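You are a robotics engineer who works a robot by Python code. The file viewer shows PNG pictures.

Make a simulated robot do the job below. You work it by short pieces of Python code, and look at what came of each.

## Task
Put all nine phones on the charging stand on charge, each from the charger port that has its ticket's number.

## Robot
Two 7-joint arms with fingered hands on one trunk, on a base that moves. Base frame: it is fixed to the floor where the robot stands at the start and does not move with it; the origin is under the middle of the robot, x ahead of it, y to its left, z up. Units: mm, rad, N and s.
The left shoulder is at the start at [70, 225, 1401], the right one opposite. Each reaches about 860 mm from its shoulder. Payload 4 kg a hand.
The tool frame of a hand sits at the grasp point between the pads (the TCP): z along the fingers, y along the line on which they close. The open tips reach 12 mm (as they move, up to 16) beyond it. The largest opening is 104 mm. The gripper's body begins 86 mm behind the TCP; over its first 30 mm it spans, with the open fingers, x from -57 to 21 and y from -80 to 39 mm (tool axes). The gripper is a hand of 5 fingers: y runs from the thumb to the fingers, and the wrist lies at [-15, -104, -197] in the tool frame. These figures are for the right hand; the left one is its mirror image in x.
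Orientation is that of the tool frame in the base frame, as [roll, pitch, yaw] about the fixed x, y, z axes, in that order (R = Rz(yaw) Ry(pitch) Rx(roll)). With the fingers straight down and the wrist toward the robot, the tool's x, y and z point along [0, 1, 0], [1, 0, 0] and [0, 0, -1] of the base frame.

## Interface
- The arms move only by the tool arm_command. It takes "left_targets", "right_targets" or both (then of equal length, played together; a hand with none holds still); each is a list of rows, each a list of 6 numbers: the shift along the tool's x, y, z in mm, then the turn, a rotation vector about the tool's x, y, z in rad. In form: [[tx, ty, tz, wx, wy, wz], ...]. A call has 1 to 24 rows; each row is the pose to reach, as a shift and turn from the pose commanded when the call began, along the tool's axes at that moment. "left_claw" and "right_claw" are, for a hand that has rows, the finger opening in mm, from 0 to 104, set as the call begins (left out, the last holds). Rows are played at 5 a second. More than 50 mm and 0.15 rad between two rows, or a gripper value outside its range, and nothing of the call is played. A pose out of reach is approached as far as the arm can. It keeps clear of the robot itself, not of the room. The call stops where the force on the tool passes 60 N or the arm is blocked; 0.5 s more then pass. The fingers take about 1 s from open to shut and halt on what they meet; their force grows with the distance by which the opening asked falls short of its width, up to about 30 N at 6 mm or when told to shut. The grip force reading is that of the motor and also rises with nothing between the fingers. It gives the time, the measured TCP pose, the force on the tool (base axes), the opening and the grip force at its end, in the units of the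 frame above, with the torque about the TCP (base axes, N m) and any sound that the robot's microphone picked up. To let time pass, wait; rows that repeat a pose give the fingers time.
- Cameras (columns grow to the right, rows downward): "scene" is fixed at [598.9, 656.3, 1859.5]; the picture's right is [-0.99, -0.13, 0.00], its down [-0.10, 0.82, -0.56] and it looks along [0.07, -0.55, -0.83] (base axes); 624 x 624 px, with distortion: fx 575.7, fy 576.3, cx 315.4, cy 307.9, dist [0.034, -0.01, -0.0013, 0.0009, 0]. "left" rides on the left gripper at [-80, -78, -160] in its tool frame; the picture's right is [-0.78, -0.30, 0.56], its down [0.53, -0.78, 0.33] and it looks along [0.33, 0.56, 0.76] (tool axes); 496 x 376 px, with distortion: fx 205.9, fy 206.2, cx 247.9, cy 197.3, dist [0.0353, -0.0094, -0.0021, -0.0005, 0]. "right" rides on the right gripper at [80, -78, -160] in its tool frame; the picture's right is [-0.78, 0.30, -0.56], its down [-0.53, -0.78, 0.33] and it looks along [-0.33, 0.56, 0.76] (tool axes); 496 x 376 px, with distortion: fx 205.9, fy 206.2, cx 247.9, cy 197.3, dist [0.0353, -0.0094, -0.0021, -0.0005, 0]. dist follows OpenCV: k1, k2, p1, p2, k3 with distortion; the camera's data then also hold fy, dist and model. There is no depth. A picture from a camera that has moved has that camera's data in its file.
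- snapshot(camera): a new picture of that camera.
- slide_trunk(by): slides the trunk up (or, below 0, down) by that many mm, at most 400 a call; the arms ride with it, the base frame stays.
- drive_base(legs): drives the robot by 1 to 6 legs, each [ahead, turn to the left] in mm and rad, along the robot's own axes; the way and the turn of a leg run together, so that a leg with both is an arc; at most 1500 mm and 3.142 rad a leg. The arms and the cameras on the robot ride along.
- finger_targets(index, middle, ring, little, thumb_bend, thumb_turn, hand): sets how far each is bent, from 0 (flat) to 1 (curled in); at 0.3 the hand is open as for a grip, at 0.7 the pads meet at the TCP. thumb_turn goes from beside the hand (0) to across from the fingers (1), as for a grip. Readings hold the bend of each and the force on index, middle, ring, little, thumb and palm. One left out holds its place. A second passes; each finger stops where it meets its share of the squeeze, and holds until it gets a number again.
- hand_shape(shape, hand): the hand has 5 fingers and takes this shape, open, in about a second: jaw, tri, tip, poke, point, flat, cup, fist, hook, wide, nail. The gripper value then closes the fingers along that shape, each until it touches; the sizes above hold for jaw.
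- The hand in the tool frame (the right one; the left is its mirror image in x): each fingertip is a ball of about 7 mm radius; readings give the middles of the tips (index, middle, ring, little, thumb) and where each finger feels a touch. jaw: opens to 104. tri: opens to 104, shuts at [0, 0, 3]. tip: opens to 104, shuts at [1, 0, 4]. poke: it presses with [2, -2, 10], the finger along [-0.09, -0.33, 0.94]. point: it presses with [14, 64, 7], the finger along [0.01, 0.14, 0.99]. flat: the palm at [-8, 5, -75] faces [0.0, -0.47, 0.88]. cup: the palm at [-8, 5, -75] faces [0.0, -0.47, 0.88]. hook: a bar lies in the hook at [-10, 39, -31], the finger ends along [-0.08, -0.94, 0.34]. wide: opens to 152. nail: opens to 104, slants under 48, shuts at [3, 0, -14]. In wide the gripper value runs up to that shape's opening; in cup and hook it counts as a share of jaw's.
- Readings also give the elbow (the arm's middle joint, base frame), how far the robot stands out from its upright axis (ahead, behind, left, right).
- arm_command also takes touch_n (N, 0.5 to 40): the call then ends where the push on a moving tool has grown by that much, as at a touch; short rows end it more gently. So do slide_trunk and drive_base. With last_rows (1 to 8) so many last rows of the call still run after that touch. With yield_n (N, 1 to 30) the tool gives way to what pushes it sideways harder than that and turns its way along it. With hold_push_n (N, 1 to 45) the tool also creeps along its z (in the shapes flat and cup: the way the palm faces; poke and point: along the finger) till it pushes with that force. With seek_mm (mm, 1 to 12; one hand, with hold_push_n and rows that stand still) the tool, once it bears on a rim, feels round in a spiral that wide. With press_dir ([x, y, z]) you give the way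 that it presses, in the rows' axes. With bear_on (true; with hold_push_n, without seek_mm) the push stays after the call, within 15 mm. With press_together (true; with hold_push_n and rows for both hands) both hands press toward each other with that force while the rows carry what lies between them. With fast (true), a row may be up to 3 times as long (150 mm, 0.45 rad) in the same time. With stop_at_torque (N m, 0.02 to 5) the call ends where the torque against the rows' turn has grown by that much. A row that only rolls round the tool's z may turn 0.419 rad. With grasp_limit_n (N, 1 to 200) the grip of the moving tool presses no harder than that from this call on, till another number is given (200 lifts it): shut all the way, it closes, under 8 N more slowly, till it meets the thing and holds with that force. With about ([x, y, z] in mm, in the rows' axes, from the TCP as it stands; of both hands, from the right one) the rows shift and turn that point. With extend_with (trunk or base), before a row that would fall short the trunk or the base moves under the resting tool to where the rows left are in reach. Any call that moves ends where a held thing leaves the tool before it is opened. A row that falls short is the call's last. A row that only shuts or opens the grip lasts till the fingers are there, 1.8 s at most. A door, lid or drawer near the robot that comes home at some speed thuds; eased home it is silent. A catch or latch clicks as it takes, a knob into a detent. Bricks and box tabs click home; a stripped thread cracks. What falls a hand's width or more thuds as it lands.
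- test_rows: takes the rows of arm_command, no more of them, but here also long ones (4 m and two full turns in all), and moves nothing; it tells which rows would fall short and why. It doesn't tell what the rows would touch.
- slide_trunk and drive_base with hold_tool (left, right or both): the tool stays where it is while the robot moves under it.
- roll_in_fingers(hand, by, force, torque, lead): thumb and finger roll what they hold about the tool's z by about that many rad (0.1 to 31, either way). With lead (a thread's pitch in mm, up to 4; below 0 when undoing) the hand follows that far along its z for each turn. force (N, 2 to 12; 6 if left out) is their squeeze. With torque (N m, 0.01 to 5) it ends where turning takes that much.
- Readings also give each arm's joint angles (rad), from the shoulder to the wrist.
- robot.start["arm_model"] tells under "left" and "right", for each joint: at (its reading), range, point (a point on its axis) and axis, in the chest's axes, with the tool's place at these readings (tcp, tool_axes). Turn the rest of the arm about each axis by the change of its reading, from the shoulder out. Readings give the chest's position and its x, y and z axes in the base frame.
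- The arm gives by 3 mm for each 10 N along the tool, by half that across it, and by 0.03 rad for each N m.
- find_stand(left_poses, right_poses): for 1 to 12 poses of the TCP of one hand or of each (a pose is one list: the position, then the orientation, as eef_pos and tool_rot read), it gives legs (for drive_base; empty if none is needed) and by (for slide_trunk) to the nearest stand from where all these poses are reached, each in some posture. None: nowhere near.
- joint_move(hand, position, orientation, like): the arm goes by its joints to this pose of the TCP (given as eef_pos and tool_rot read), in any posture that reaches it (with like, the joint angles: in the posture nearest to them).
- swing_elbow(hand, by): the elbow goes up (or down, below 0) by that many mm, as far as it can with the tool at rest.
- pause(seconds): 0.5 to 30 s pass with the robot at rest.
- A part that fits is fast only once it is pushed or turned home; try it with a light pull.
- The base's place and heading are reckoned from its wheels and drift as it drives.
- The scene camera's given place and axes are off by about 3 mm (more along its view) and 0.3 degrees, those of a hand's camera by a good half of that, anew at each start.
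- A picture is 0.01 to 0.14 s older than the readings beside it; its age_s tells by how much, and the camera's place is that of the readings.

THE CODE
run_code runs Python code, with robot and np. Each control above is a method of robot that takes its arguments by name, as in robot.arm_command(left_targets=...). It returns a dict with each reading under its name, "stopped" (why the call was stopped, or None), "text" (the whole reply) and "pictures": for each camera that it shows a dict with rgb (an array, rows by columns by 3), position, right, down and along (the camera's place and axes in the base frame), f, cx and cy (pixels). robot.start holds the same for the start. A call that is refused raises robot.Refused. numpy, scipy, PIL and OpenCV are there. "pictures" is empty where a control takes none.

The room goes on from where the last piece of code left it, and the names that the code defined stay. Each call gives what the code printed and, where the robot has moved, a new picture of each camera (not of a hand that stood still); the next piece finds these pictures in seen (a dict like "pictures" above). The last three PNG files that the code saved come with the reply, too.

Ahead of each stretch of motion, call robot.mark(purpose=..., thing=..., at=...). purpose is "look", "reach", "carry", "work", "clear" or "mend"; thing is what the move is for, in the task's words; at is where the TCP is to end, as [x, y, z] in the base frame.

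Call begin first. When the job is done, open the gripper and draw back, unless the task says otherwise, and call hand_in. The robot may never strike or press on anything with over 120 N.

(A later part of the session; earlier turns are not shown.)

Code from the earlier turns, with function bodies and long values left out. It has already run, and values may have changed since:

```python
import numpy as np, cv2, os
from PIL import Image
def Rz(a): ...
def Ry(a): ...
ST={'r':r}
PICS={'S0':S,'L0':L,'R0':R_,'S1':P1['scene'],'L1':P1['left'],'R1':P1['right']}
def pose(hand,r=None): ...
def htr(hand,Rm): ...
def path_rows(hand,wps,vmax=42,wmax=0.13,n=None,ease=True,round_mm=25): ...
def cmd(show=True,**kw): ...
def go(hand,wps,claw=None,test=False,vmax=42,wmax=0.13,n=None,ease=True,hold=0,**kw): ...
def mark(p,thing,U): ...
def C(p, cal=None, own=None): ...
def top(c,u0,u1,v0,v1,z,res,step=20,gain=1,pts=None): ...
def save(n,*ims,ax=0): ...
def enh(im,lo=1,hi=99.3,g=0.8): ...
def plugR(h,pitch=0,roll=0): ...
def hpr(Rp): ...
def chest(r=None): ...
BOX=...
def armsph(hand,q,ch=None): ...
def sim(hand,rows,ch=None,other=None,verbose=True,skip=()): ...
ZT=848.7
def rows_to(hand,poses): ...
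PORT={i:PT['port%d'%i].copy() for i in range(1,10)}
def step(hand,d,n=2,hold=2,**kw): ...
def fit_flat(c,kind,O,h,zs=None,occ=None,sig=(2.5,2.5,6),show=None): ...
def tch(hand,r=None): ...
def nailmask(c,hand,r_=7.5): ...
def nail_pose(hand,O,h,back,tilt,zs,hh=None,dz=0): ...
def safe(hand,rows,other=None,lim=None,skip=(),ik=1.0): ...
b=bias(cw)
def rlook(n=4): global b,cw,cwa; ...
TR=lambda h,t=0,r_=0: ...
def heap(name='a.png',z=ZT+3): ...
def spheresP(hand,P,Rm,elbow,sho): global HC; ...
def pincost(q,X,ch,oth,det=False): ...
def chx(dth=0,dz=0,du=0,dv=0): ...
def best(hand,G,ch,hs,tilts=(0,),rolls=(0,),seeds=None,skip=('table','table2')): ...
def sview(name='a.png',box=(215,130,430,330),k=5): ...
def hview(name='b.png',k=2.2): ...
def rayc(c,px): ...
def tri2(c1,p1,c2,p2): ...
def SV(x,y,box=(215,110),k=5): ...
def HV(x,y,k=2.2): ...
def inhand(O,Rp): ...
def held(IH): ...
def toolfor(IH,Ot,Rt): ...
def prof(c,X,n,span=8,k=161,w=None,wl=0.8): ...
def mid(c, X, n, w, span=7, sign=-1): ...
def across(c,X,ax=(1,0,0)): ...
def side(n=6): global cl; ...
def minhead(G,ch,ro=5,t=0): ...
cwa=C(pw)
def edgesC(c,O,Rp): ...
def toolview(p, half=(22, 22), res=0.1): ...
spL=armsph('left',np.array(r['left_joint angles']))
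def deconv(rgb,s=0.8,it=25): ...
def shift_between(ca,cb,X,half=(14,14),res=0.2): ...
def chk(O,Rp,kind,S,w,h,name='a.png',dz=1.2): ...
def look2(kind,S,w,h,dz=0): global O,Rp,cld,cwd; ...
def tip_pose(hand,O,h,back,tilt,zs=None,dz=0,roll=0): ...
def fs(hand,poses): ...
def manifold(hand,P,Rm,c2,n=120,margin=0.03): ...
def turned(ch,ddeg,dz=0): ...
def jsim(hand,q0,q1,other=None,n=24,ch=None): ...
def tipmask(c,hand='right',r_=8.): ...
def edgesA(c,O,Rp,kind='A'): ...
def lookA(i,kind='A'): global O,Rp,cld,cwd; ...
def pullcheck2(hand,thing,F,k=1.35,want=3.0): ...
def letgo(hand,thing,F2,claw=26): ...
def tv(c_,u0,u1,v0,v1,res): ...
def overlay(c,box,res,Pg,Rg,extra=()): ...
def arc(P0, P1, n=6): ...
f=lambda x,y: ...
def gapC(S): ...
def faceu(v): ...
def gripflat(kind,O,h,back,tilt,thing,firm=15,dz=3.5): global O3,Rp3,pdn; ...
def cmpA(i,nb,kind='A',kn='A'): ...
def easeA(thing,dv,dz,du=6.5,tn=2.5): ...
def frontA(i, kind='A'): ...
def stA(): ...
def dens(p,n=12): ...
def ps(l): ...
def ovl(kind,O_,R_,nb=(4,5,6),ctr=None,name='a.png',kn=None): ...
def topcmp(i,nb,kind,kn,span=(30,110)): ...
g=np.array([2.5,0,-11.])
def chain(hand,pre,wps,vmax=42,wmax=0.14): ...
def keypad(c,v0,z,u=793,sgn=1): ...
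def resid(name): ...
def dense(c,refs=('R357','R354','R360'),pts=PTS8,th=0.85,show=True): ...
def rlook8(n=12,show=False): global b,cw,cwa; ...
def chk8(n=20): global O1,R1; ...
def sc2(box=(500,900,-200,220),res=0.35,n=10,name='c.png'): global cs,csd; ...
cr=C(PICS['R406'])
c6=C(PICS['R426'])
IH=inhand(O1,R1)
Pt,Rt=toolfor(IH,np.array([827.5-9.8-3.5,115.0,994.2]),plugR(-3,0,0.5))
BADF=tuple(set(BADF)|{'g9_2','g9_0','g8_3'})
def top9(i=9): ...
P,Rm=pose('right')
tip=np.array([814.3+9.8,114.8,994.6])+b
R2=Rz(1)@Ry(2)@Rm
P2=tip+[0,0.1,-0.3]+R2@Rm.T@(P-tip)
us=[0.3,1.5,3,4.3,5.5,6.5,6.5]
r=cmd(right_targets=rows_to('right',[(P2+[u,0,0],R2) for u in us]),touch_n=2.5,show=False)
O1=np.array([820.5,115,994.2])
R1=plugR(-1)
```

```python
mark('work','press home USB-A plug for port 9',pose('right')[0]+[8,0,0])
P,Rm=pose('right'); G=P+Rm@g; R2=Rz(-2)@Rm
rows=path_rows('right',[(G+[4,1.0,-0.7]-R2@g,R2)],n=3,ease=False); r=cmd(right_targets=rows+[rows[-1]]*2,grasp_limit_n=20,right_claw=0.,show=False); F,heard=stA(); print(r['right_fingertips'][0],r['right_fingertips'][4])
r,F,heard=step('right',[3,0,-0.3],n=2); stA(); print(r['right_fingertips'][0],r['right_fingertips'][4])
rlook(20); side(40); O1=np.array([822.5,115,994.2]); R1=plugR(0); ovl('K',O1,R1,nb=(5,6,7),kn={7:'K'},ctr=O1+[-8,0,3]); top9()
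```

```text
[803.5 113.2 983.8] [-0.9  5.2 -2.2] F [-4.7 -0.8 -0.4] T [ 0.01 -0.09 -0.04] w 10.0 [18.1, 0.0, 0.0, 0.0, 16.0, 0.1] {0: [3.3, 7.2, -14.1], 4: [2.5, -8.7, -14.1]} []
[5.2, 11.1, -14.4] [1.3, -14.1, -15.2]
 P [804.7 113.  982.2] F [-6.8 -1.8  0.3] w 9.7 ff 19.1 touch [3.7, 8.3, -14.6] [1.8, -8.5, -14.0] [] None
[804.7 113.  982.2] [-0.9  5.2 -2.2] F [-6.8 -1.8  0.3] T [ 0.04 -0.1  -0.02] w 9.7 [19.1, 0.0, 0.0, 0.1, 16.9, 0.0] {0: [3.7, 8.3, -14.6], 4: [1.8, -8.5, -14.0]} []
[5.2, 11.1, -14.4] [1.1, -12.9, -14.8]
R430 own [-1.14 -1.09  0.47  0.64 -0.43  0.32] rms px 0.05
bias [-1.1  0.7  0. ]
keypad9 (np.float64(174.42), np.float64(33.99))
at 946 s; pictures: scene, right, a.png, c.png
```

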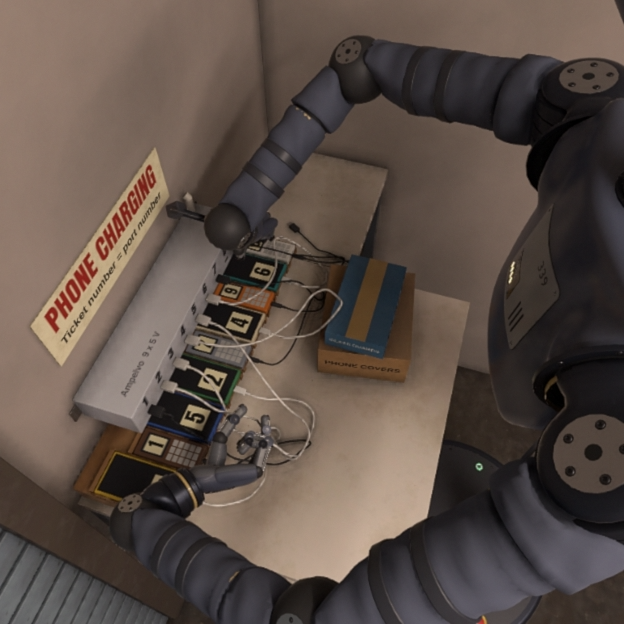

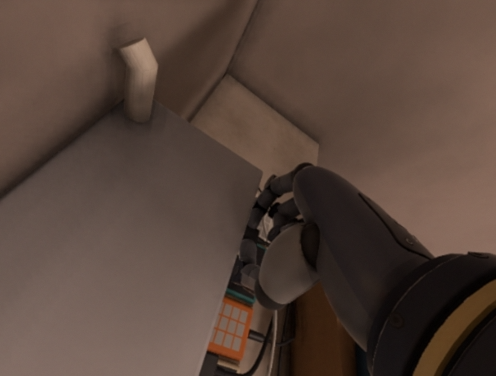

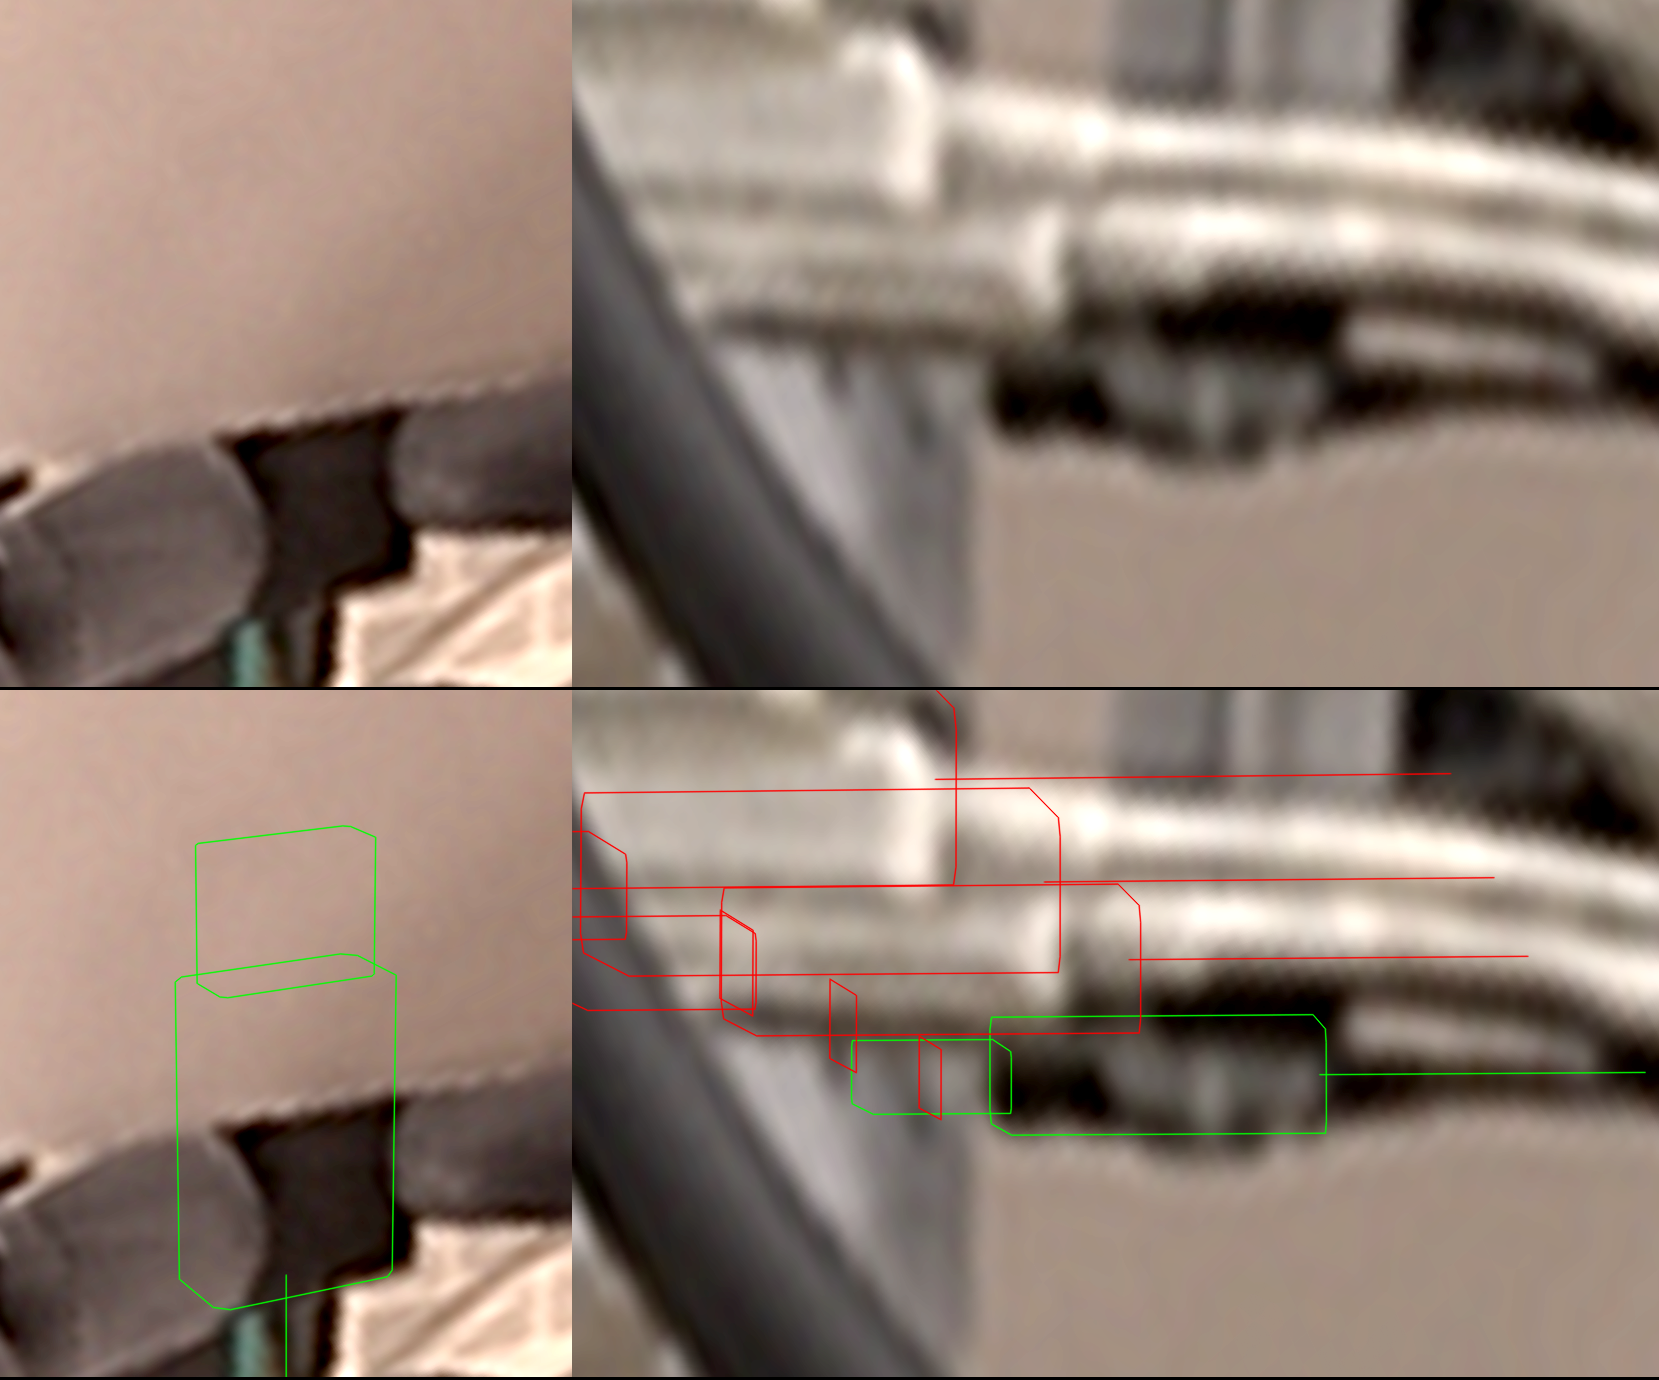

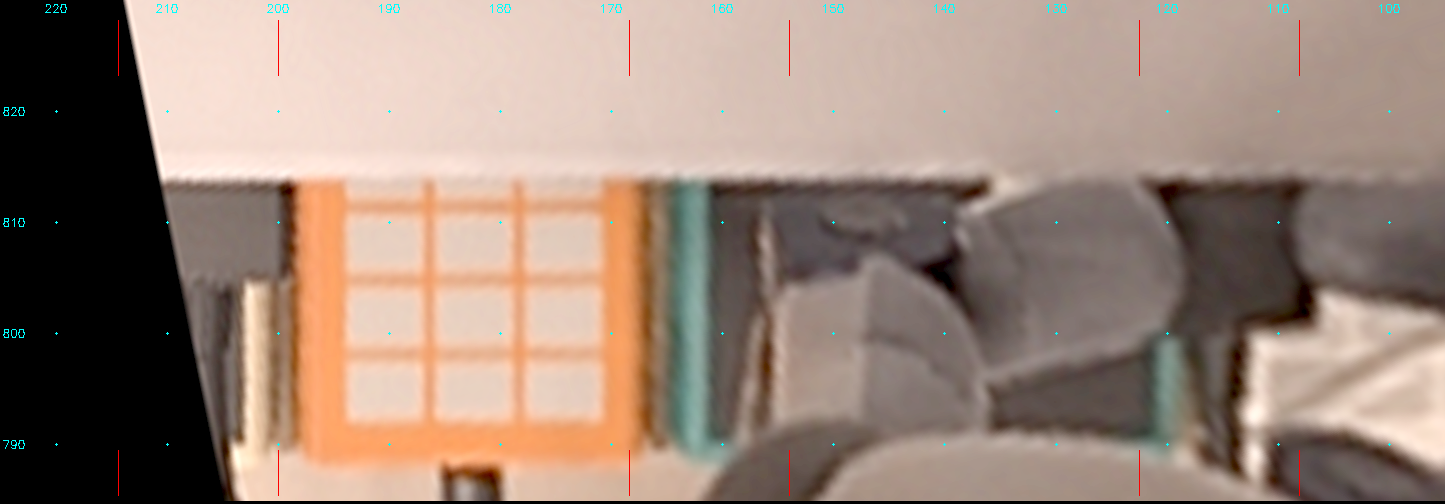

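```python
for d,dv in ((3,0.7),(2.5,0.2),(2,0),(1.5,0)):
    r,F,heard=step('right',[d,dv,0],n=2); stA()
    if heard or F[0]<-13.5 or abs(F[1])>3.2 or abs(F[2])>3: break
rlook(12); top9()
```

```text
P [806.3 112.7 982.6] F [-10.3  -3.2   0.6] w 9.8 ff 20.0 touch [3.1, 8.1, -14.1] [1.4, -7.9, -14.0] [] None
[806.3 112.7 982.6] [-1.   5.2 -2.2] F [-10.3  -3.2   0.6] T [ 0.07 -0.18 -0.03] w 9.8 [20.0, 0.1, 0.0, 0.1, 16.8, 0.1] {0: [3.1, 8.1, -14.1], 4: [1.4, -7.9, -14.0]} []
R431 own [-1.18  0.04 -0.07 -0.05 -0.46  0.29] rms px 0.03
bias [-0.8 -0.1  0.9]
keypad9 (np.float64(175.45), np.float64(34.8))
at 947 s; pictures: scene, c.png
```

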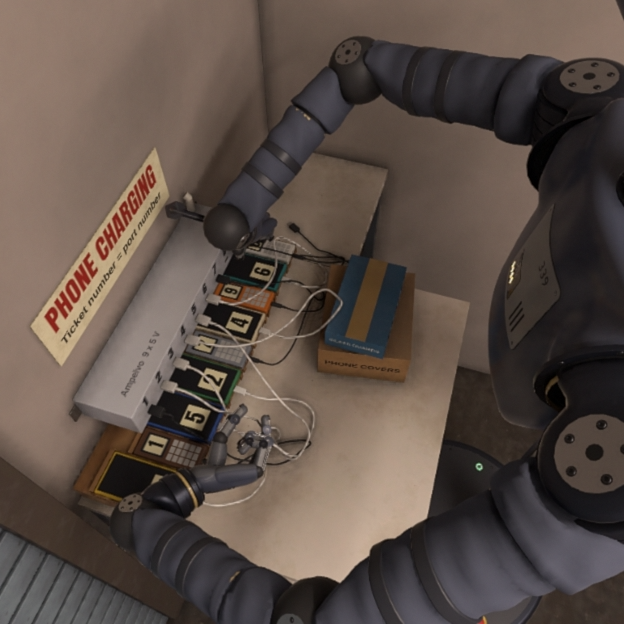

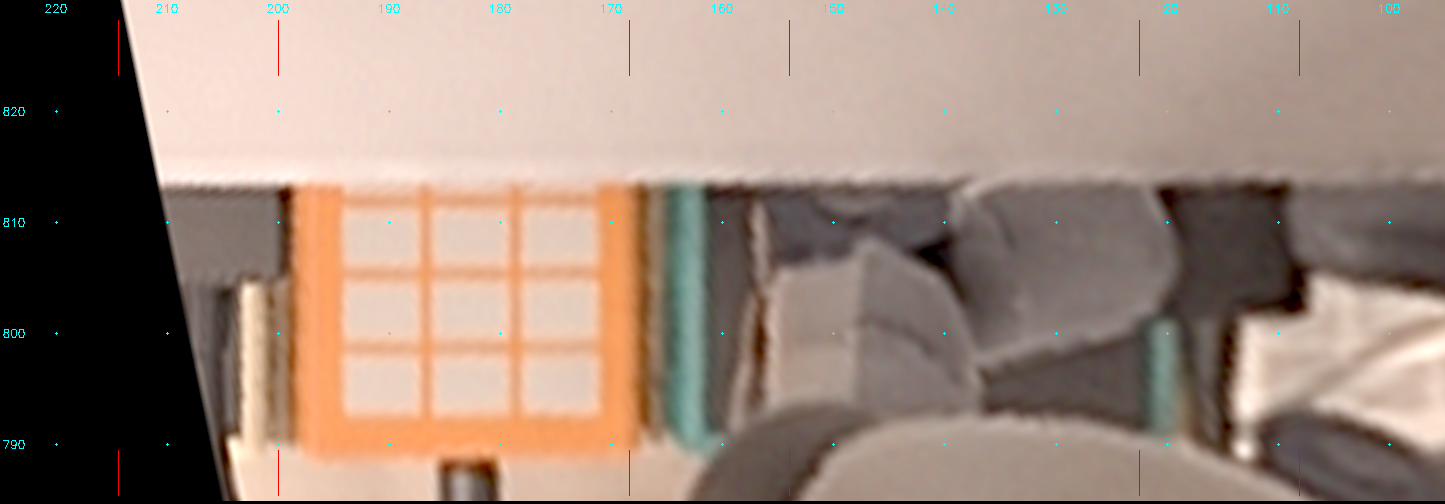

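```python
P,Rm=pose('right'); G=P+Rm@g; R2=Rz(-3)@Rm
rows=path_rows('right',[(G+[2,-0.3,0]-R2@g,R2)],n=2,ease=False); r=cmd(right_targets=rows+[rows[-1]]*2,show=False); F,heard=stA()
for d in (2,1.5):
    if heard or F[0]<-13.5: break
    r,F,heard=step('right',[d,0,0],n=2); stA()
rlook(12); top9()
```

```text
[808.9 114.9 983.5] [-3.7  5.2 -2.2] F [-9.  -0.8  0.1] T [ 0.03 -0.09  0.01] w 9.6 [19.7, 0.0, 0.1, 0.1, 17.6, 0.1] {0: [4.3, 5.9, -11.9], 4: [3.4, -7.5, -14.3]} ['heard: snap']
R432 own [-1.19 -0.91  0.44  0.6  -0.46  0.31] rms px 0.05
bias [-1.5  0.9  0.9]
keypad9 (np.float64(176.49), np.float64(38.13))
at 948 s; pictures: scene, right, c.png
```

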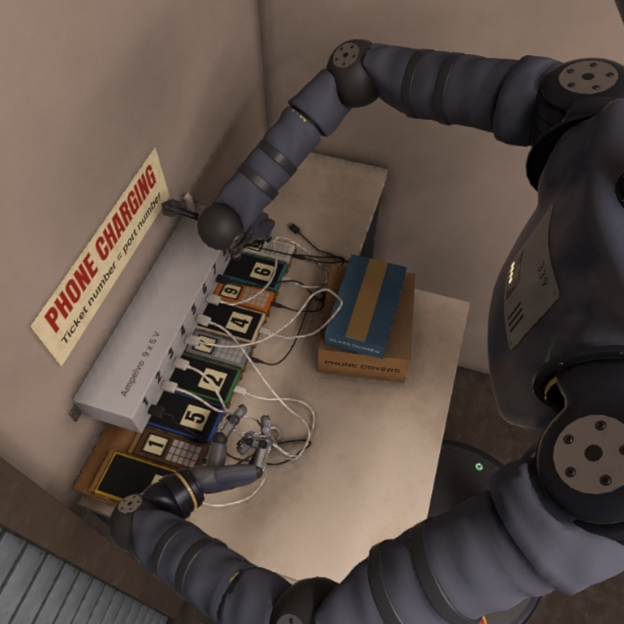

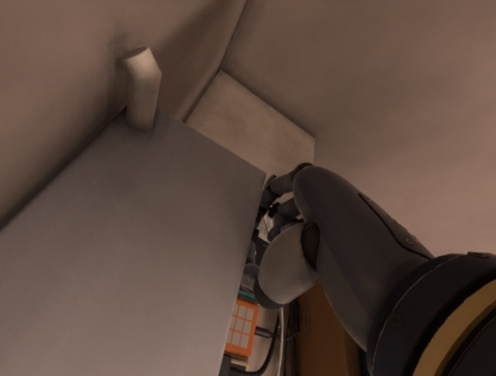

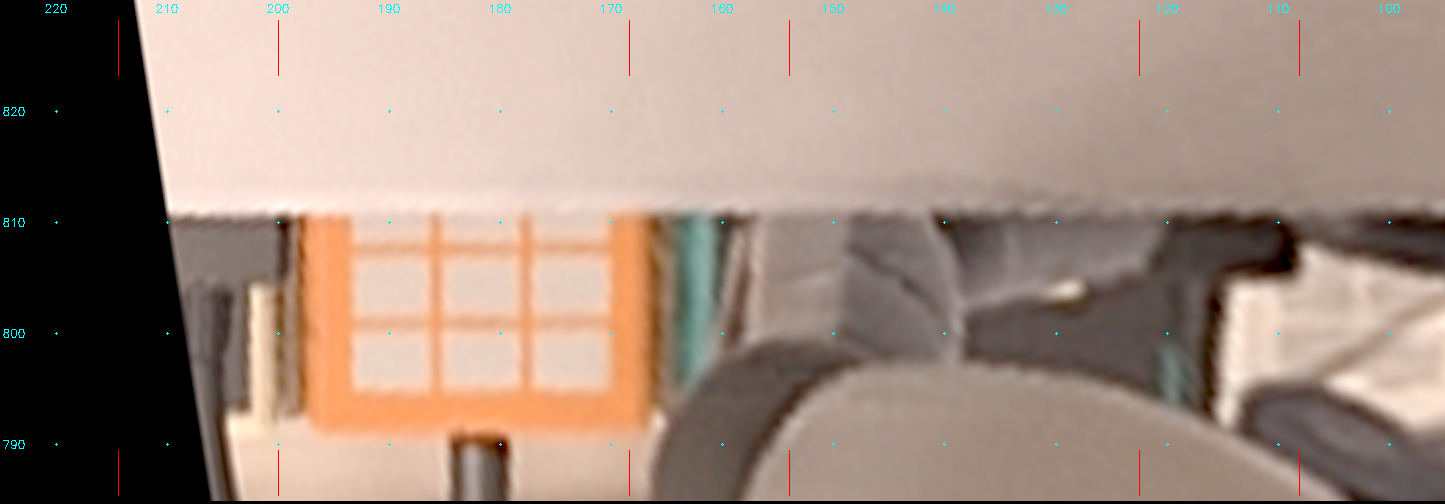

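```python
F2,heard=pullcheck2('right','USB-A plug for port 9',F); stA(); rlook(10); top9(); import shutil
save('b.png',np.array(Image.open('c.png')))
if F2[0]>1.5 and not heard:
    letgo('right','USB-A plug for port 9',F2,claw=24)
    rlook(20); top9(); sc2(name='a.png')
```

```text
P [808.7 114.2 983.2] F [ 3.4  0.3 -0.3] w 9.5 ff 17.2 touch [2.7, 7.0, -13.1] [4.8, -9.3, -13.9] [] None
[808.7 114.2 983.2] [-3.5  5.3 -2.1] F [ 3.4  0.3 -0.3] T [-0.01  0.06  0.06] w 9.5 [17.2, 0.1, 0.1, 0.0, 16.5, 0.0] {0: [2.7, 7.0, -13.1], 4: [4.8, -9.3, -13.9]} []
R433 own [-0.63  0.61  0.78 -0.27 -0.73 -0.26] rms px 0.44
bias [ 0.7 -0.5  1.8]
keypad9 (np.float64(176.31), np.float64(39.45))
 let go [ 798.2  114.  1016.8] 23.5 None []
R434 own [ 0.    0.32 -0.56 -0.65  0.99  2.88] rms px 0.65
bias [ 0.6 -0.5  0.1]
keypad9 (np.float64(175.62), np.float64(36.49))
at 951 s; pictures: scene, right, b.png, c.png, a.png
```

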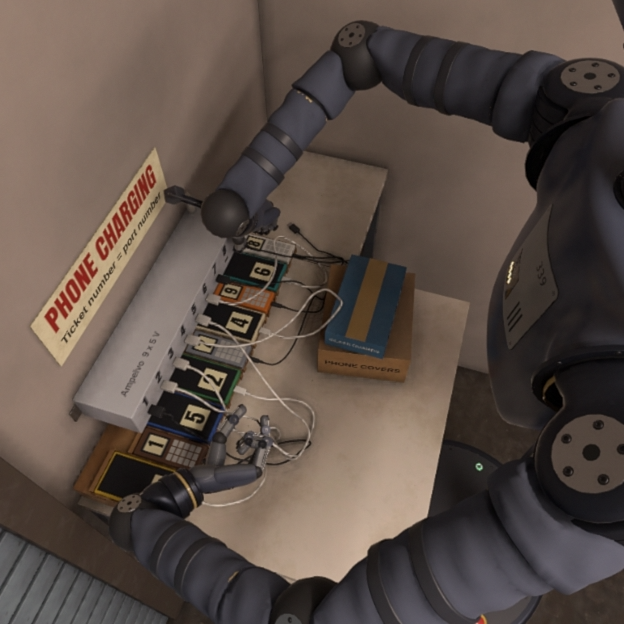

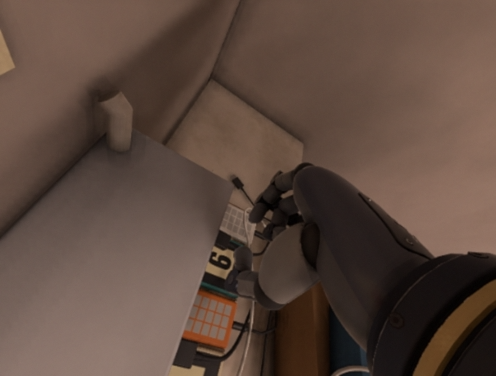

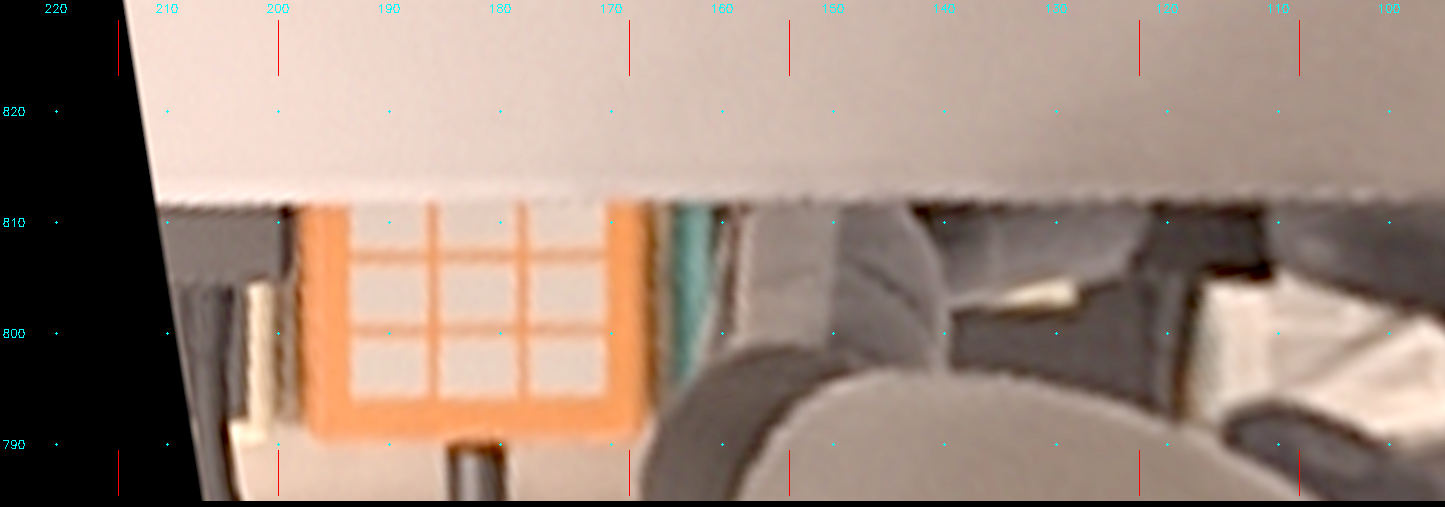

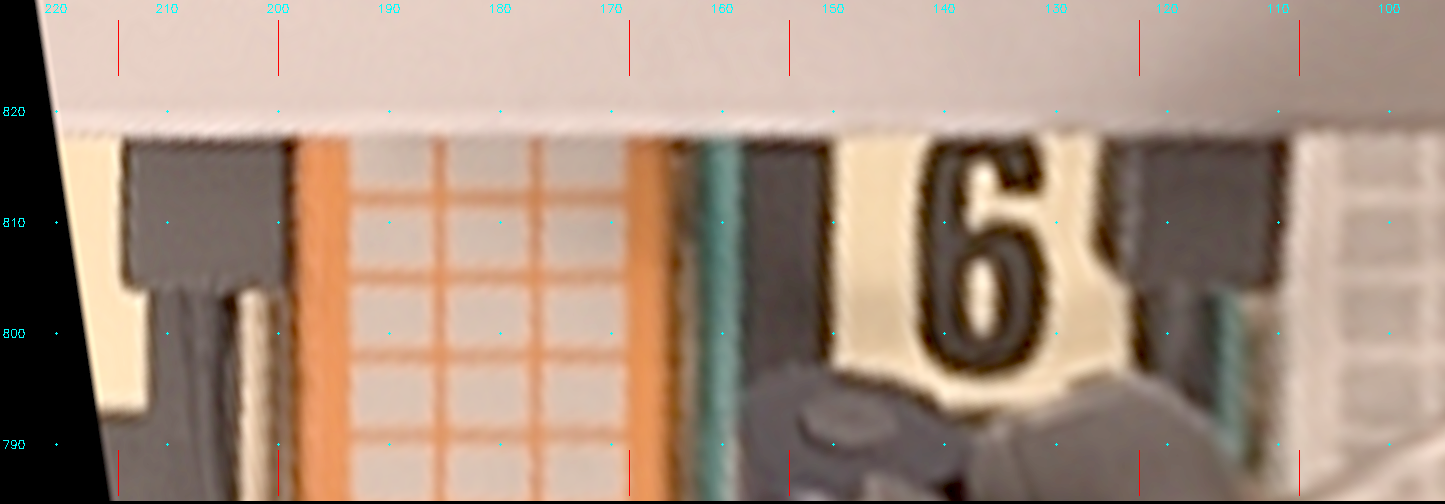

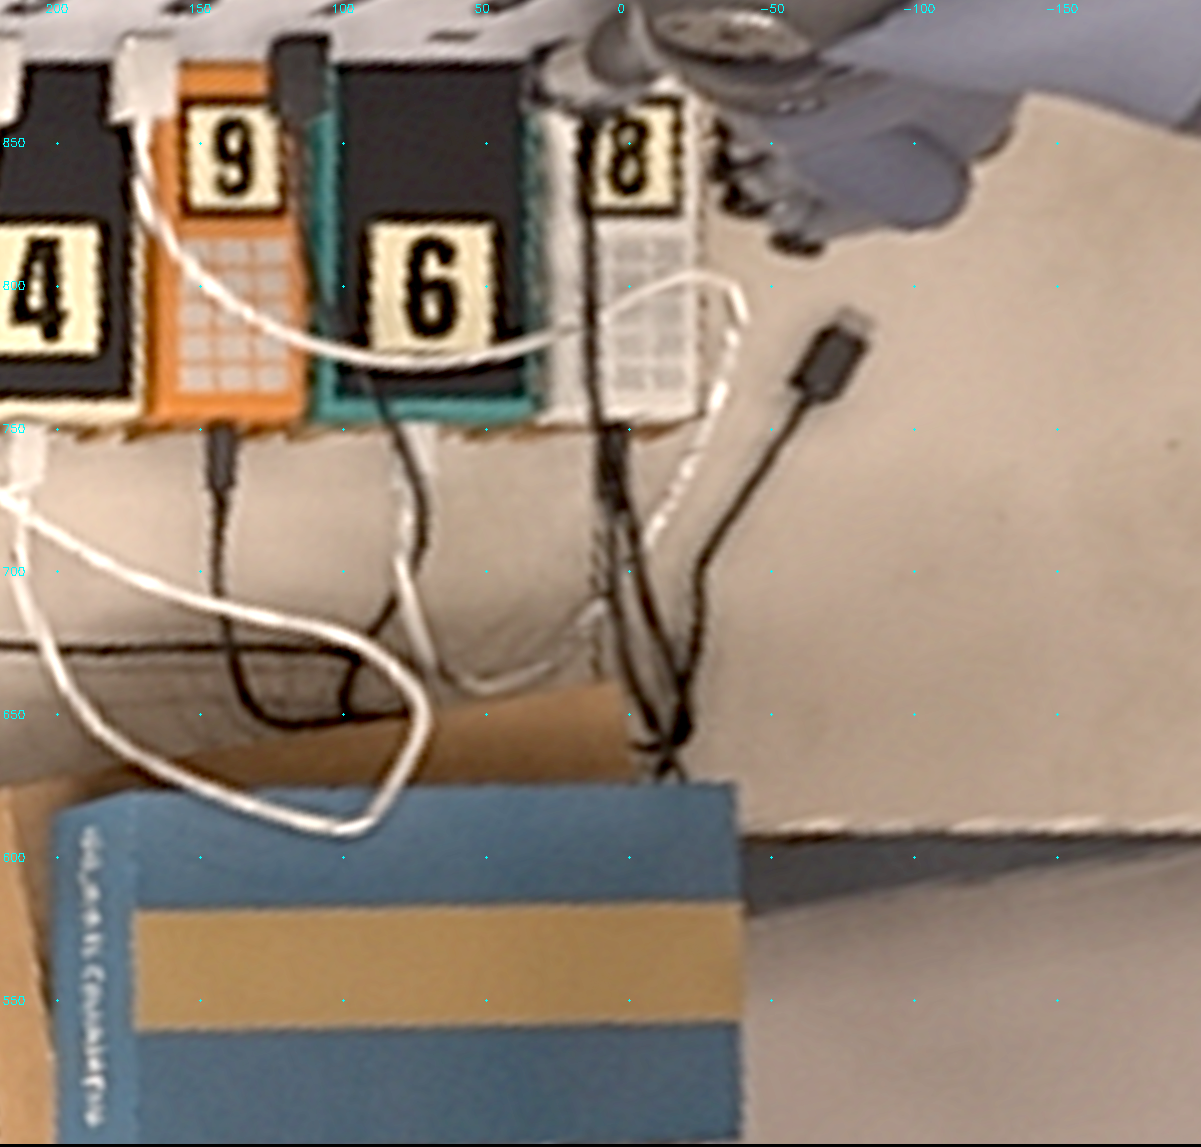

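```python
OA,RA=fit_flat(cwa,'K',np.array([784,-76,852.4]),-33,sig=(4,4,10)); print(OA.round(1),hpr(RA).round(1)); hA=hpr(RA)[0]
Ph,Rh=nail_pose('right',OA,hA,17,9,ZT,dz=17); print(Ph.round(1),htr('right',Rh).round(1))
rows=safe('right',path_rows('right',[((780,55,1020),TR(-5,8,0)),((768,-35,975),TR(-12,9,0))],vmax=42),spL,skip=('cordsD',))
mark('reach','USB-A plug for port 8',Ph); r=cmd(right_targets=rows)
rlook(30); im=deconv(cwa['rgb'],0.6,8)[250:376,190:400].astype(float); im=np.clip((im/110)**0.6*255,0,255).astype(np.uint8)
save('a.png',cv2.resize(im,None,fx=7,fy=7,interpolation=cv2.INTER_CUBIC)); sc2()
```

```text
fit [781.44 -77.09 852.4  -32.83  -0.    -0.  ] sd [0.28 0.37 0.02 0.9  0.05 0.05] rms 2.6
[781.4 -77.1 852.4] [-32.8  -0.    0. ]
[766.6 -69.  860.1] [-32.8   9.    0. ]
right 6 rows; q [ 1.35  0.9  -2.01  1.59 -2.13  1.53 -0.28] {'charger': (20.2, 0), 'wall': (40.9, 0), 'ikerr': (-0.2, 5)}
t 952.9 stopped None
  right P [769.1 -34.7 975.2] h/t/r [-12.    8.8  -0. ] F [ 0.5  0.6 -0.6] w 23.5 g 0.1 tips [1.5, 19.0, -13.4] [2.3, -19.5, -14.6] ff [0.1, 0.1, 0.1, 0.0, 0.0, 0.1] elb [ 574. -110. 1349.] q [ 1.38  0.9  -2.03  1.6  -2.12  1.52 -0.27]
  >> right joints allow a turn about the tool's z of: [3.665, -1.047]
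R435 own [-0.84  0.18  1.28  0.56 -0.8  -0.27] rms px 1.37
bias [0.7 0.7 1.1]
at 953 s; pictures: scene, right, a.png, c.png
```

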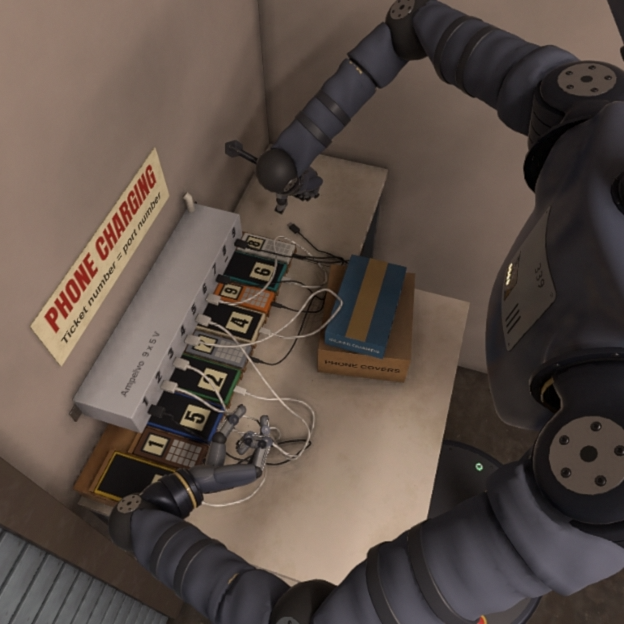

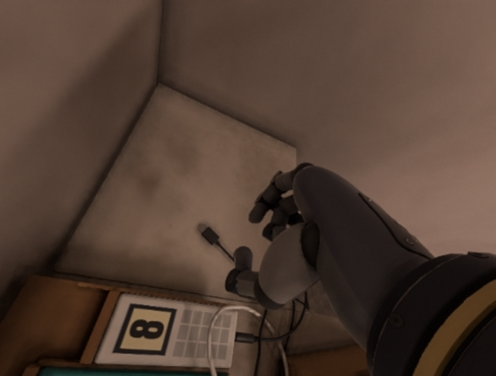

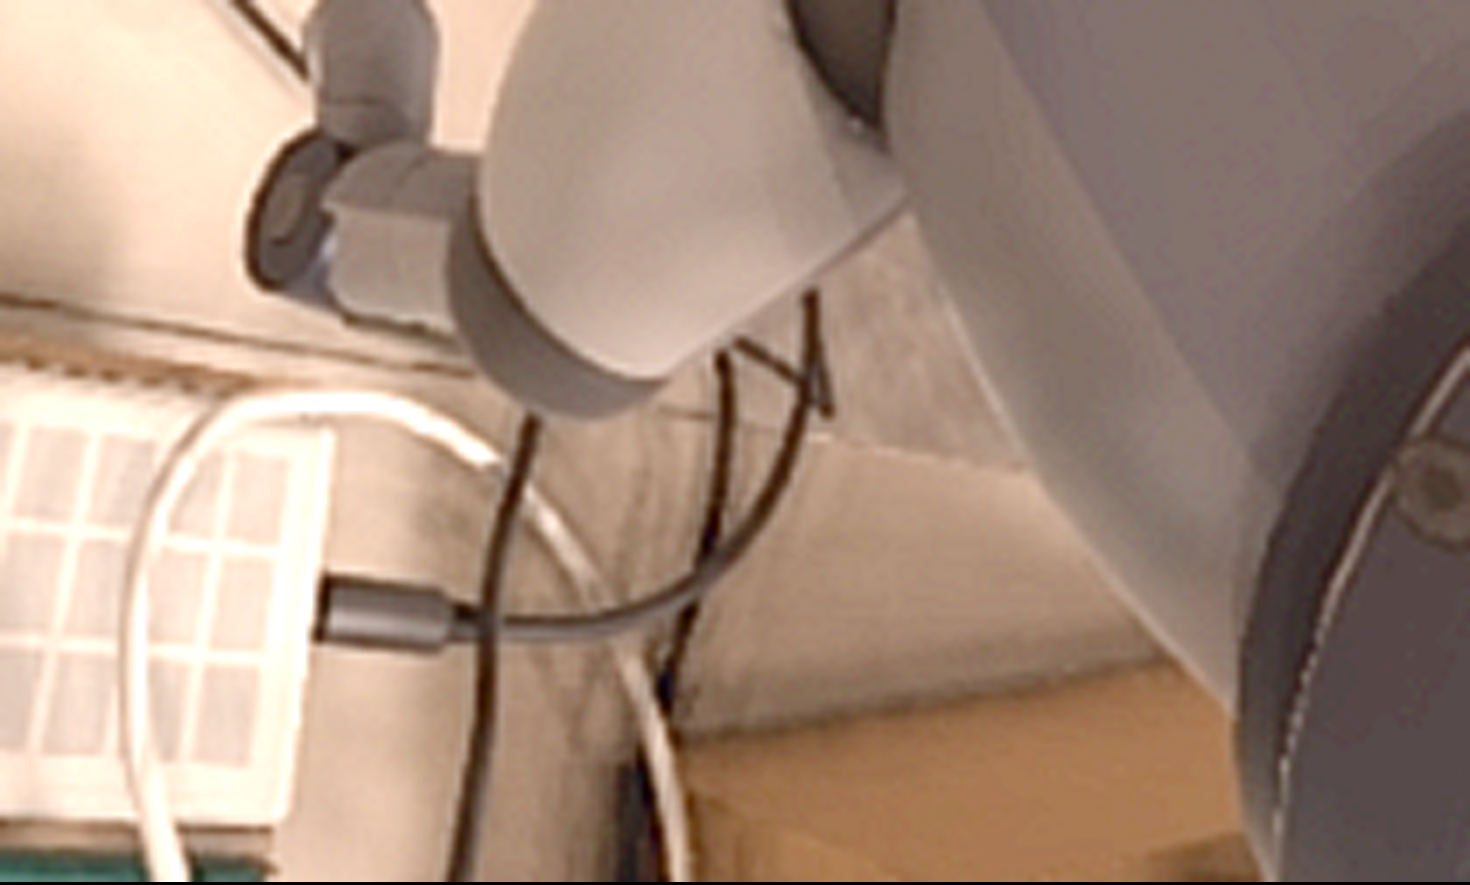

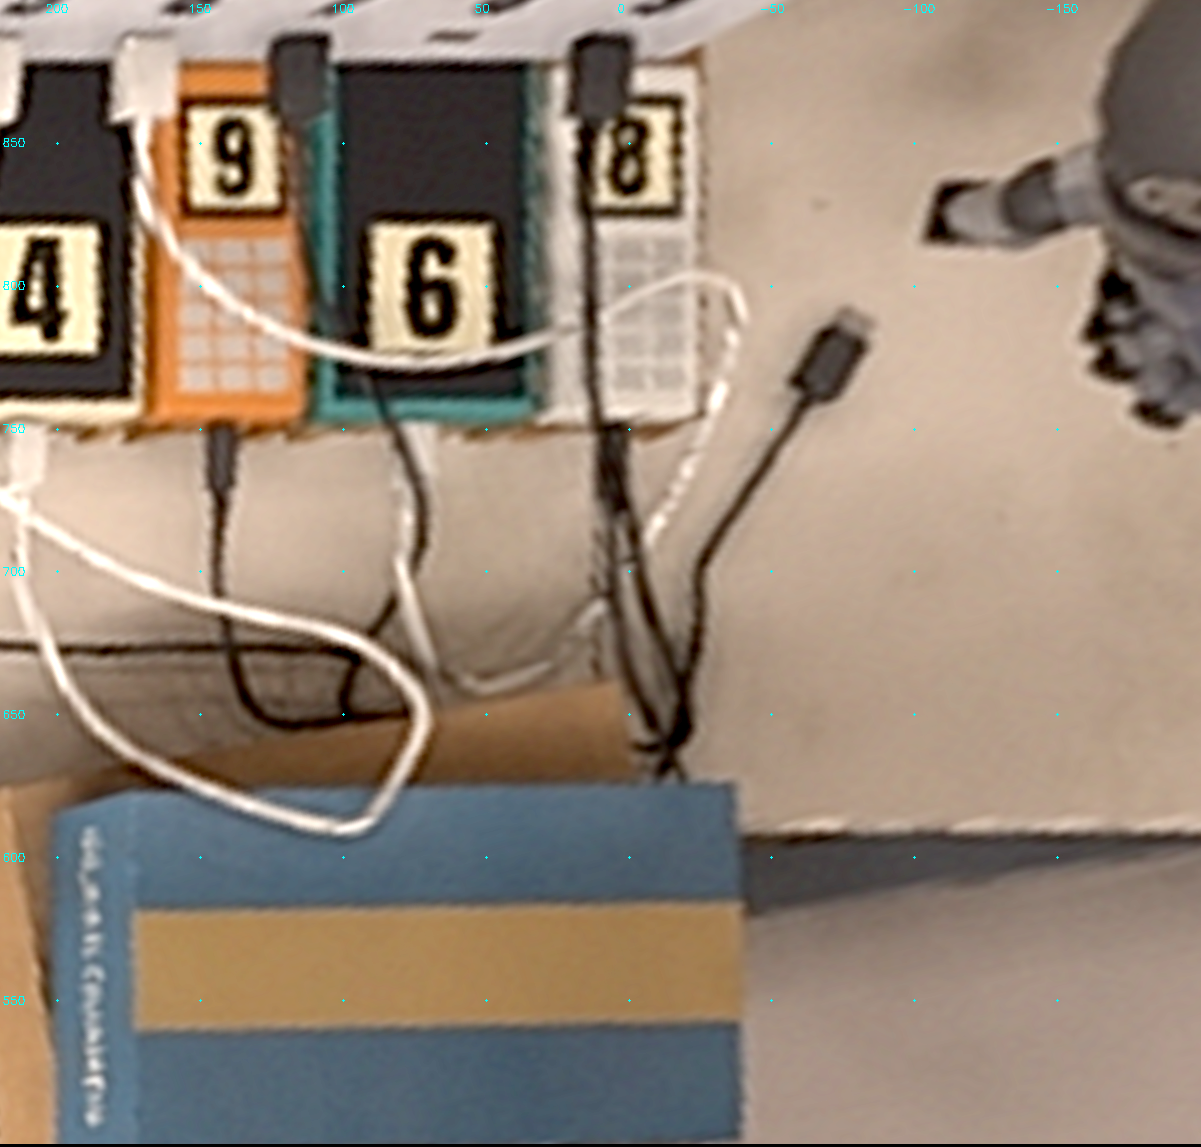

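```python
print(pose('right')[0].round(1), htr('right',pose('right')[1]).round(1))
OA,RA=fit_flat(cwa,'K',OA,hA,sig=(3,3,8)); print(OA.round(1),hpr(RA).round(1)); hA=hpr(RA)[0]
Ph,Rh=nail_pose('right',OA,hA,17,9,ZT,dz=17); print(Ph.round(1),htr('right',Rh).round(1))
rows=safe('right',path_rows('right',[(Ph+[0,0,45],TR(hA+5,9,0)),(Ph,Rh)],vmax=40),spL,skip=('cordsD',))
mark('reach','USB-A plug for port 8',Ph); r=cmd(right_targets=rows)
rlook(30); OA,RA=fit_flat(cwa,'K',OA,hA,occ=nailmask(cwa,'right',8.5)); print(OA.round(1),hpr(RA).round(1)); hA=hpr(RA)[0]
Pg,Rg=nail_pose('right',OA,hA,17,9,ZT)
save('b.png',overlay(cwa,(700,830,-140,0),0.2,Pg,Rg,[('K',OA,RA)]))
im=deconv(cwa['rgb'],0.6,8)[250:376,190:400].astype(float); im=np.clip((im/110)**0.6*255,0,255).astype(np.uint8)
save('a.png',cv2.resize(im,None,fx=7,fy=7,interpolation=cv2.INTER_CUBIC))
```

```text
[769.1 -34.7 975.2] [-12.    8.8  -0. ]
 fit [782.83 -76.03 852.4  -31.2   -0.    -0.  ] sd [0.17 0.18 0.02 0.5  0.05 0.05] rms 2.9
[782.8 -76.  852.4] [-31.2  -0.    0. ]
[767.7 -68.4 860.1] [-31.2   9.    0. ]
right 5 rows; q [ 1.11  0.69 -1.98  1.06 -1.96  1.35 -0.2 ] {'table': (42.9, 4), 'table2': (16.3, 4), 'stand': (17.0, 3), 'charger': (8.5, 4), 'ikerr': (-0.1, 1)}
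t 954.2 stopped None
  right P [766.8 -68.1 860.3] h/t/r [-31.1   8.9   0.1] F [-0.5  0.1  1. ] w 23.5 g 0.1 tips [1.5, 19.0, -13.4] [2.3, -19.5, -14.6] ff [0.1, 0.0, 0.0, 0.0, 0.0, 0.0] elb [ 587.  -62. 1273.] q [ 1.1   0.7  -1.97  1.07 -1.97  1.36 -0.2 ]
  >> right joints allow a turn about the tool's z of: [6.283, -1.222]
bias [0.9 0.3 0.2]
 fit [782.28 -76.25 852.4  -30.97  -0.01  -0.  ] sd [0.08 0.08 0.02 0.3  0.05 0.05] rms 2.8
[782.3 -76.3 852.4] [-31.  -0.   0.]
0 [756.8 -84.7 856.6] [ 744.9 -103.1  861.5]
4 [777.2 -52.  857.9] [787.8 -32.7 862.8]
1 [754.6 -58.  887.7]
2 [742.2 -45.5 892.5]
3 [732.6 -38.4 899.1]
at 954 s; pictures: scene, right, b.png, a.png
```

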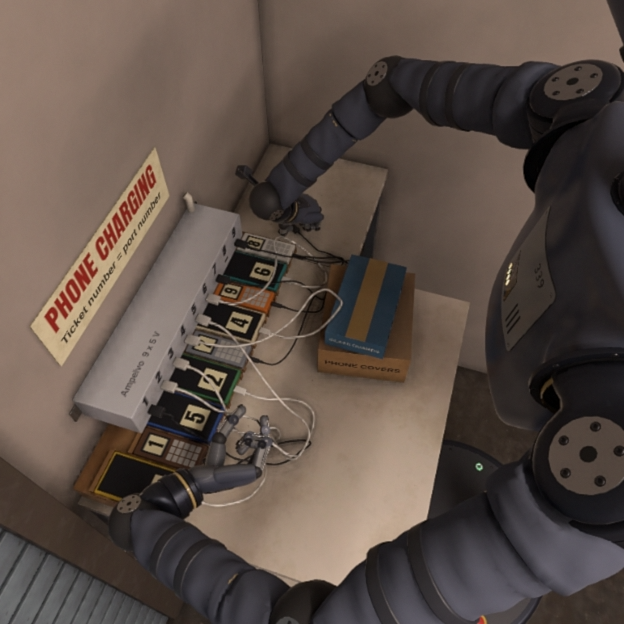

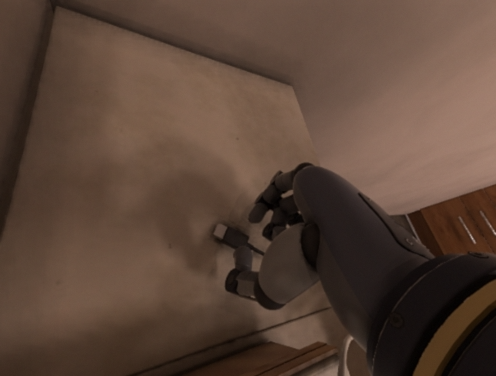

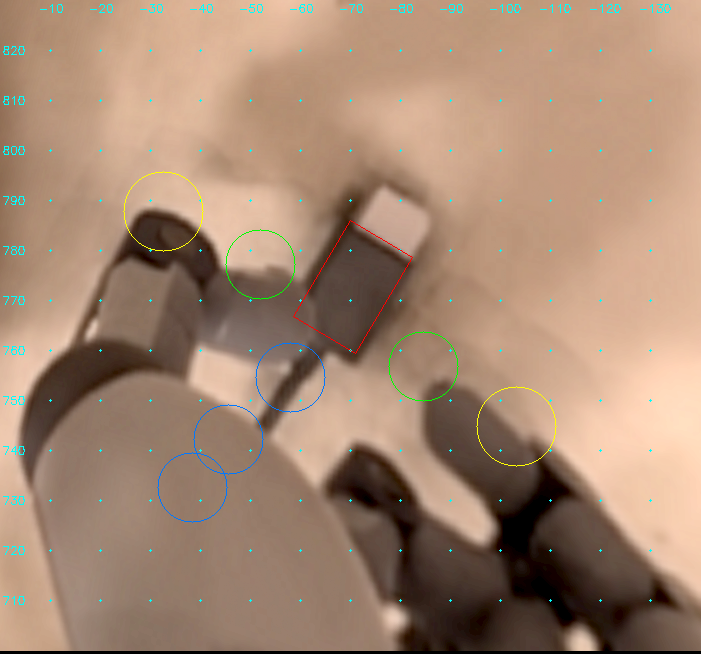

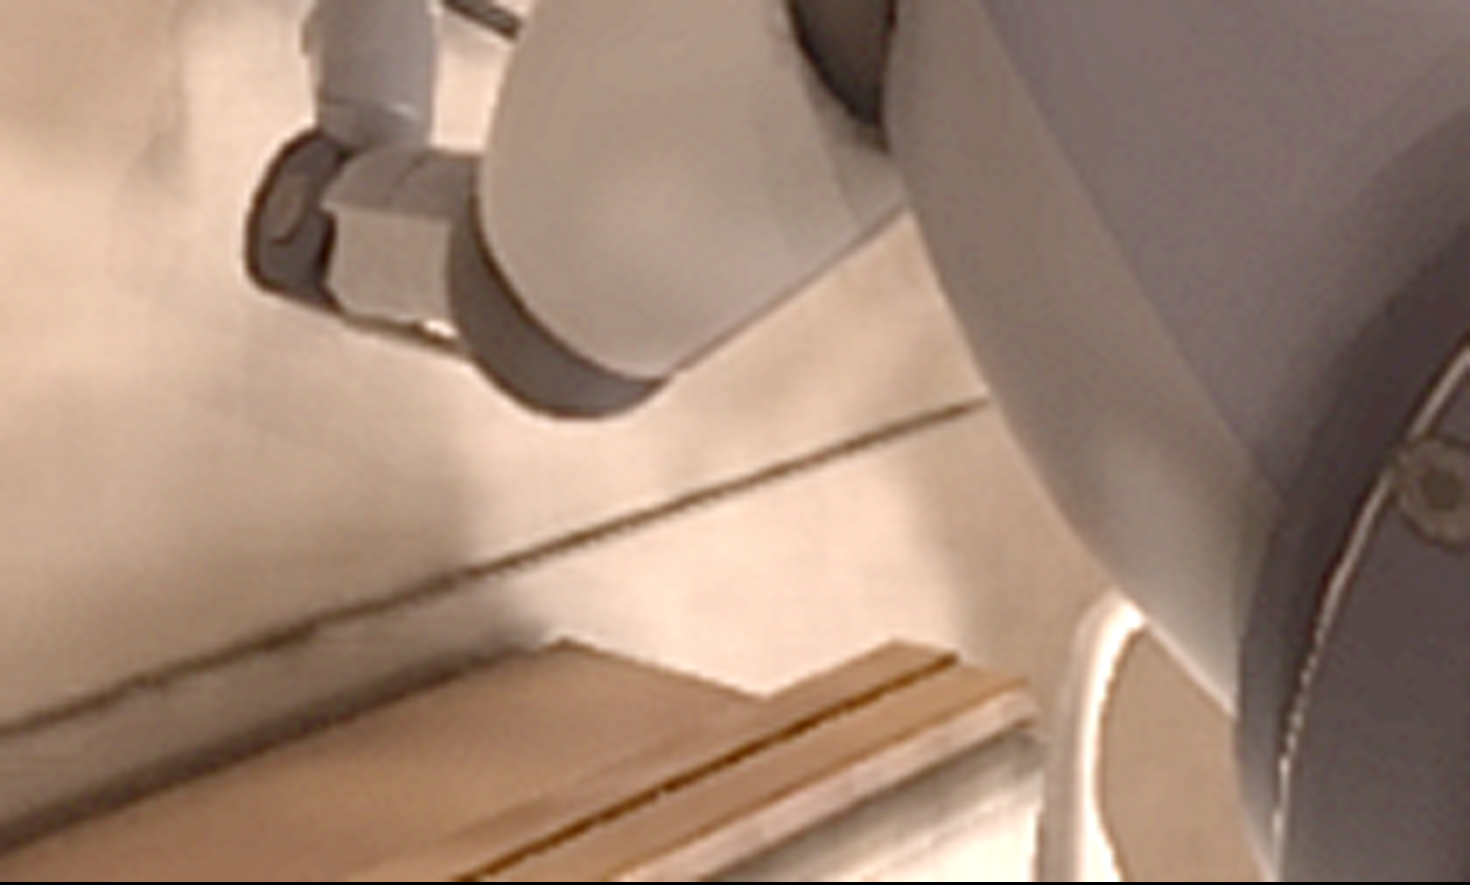

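```python
print({k:v for k,v in BOX.items() if k in('charger','stand')})
for hh,tt in ((hA,9),(hA,12),(hA,14)):
    Pg,Rg=nail_pose('right',OA,hh,17,tt,ZT,dz=-1.5); sim('right',path_rows('right',[(Pg,Rg)],n=3),other=spL,skip=('cordsD',))
q=np.array(ST['r']['right_joint angles']); sp=armsph('right',q,chest()); print(type(sp)); 
try:
    A=np.array([np.r_[s[0],s[1]] for s in sp]) if not isinstance(sp,np.ndarray) else sp
    bx=np.array(BOX['charger']).reshape(-1); print(bx)
    print(A[np.argsort(np.linalg.norm(A[:,:3]-[827,78,1035],axis=1)-A[:,3])[:5]].round(0))
except Exception as e: print(e)
```

```text
{'stand': ([832, 311, 882], [97, 302, 31.5], 0), 'charger': ([879, 298, 1004], [52, 220, 31], 0)}
right 3 rows; q [ 1.06  0.66 -1.97  0.98 -1.97  1.32 -0.22] {'table': (35.1, 2), 'table2': (-2.1, 2), 'stand': (10.2, 2), 'charger': (6.9, 2), 'ikerr': (-0.3, 1)}
right 3 rows; q [ 1.06  0.66 -1.98  1.02 -2.01  1.31 -0.14] {'table': (34.7, 2), 'table2': (-2.1, 2), 'stand': (7.5, 2), 'charger': (9.1, 0), 'ikerr': (-0.3, 1)}
right 3 rows; q [ 1.06  0.67 -1.99  1.05 -2.04  1.31 -0.09] {'table': (34.2, 2), 'table2': (-2.0, 2), 'stand': (5.7, 2), 'charger': (9.9, 0), 'ikerr': (-0.3, 0)}
<class 'numpy.ndarray'>
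setting an array element with a sequence. The requested array has an inhomogeneous shape after 1 dimensions. The detected shape was (3,) + inhomogeneous part.
at 954 s; pictures: none, as the robot has not moved
```

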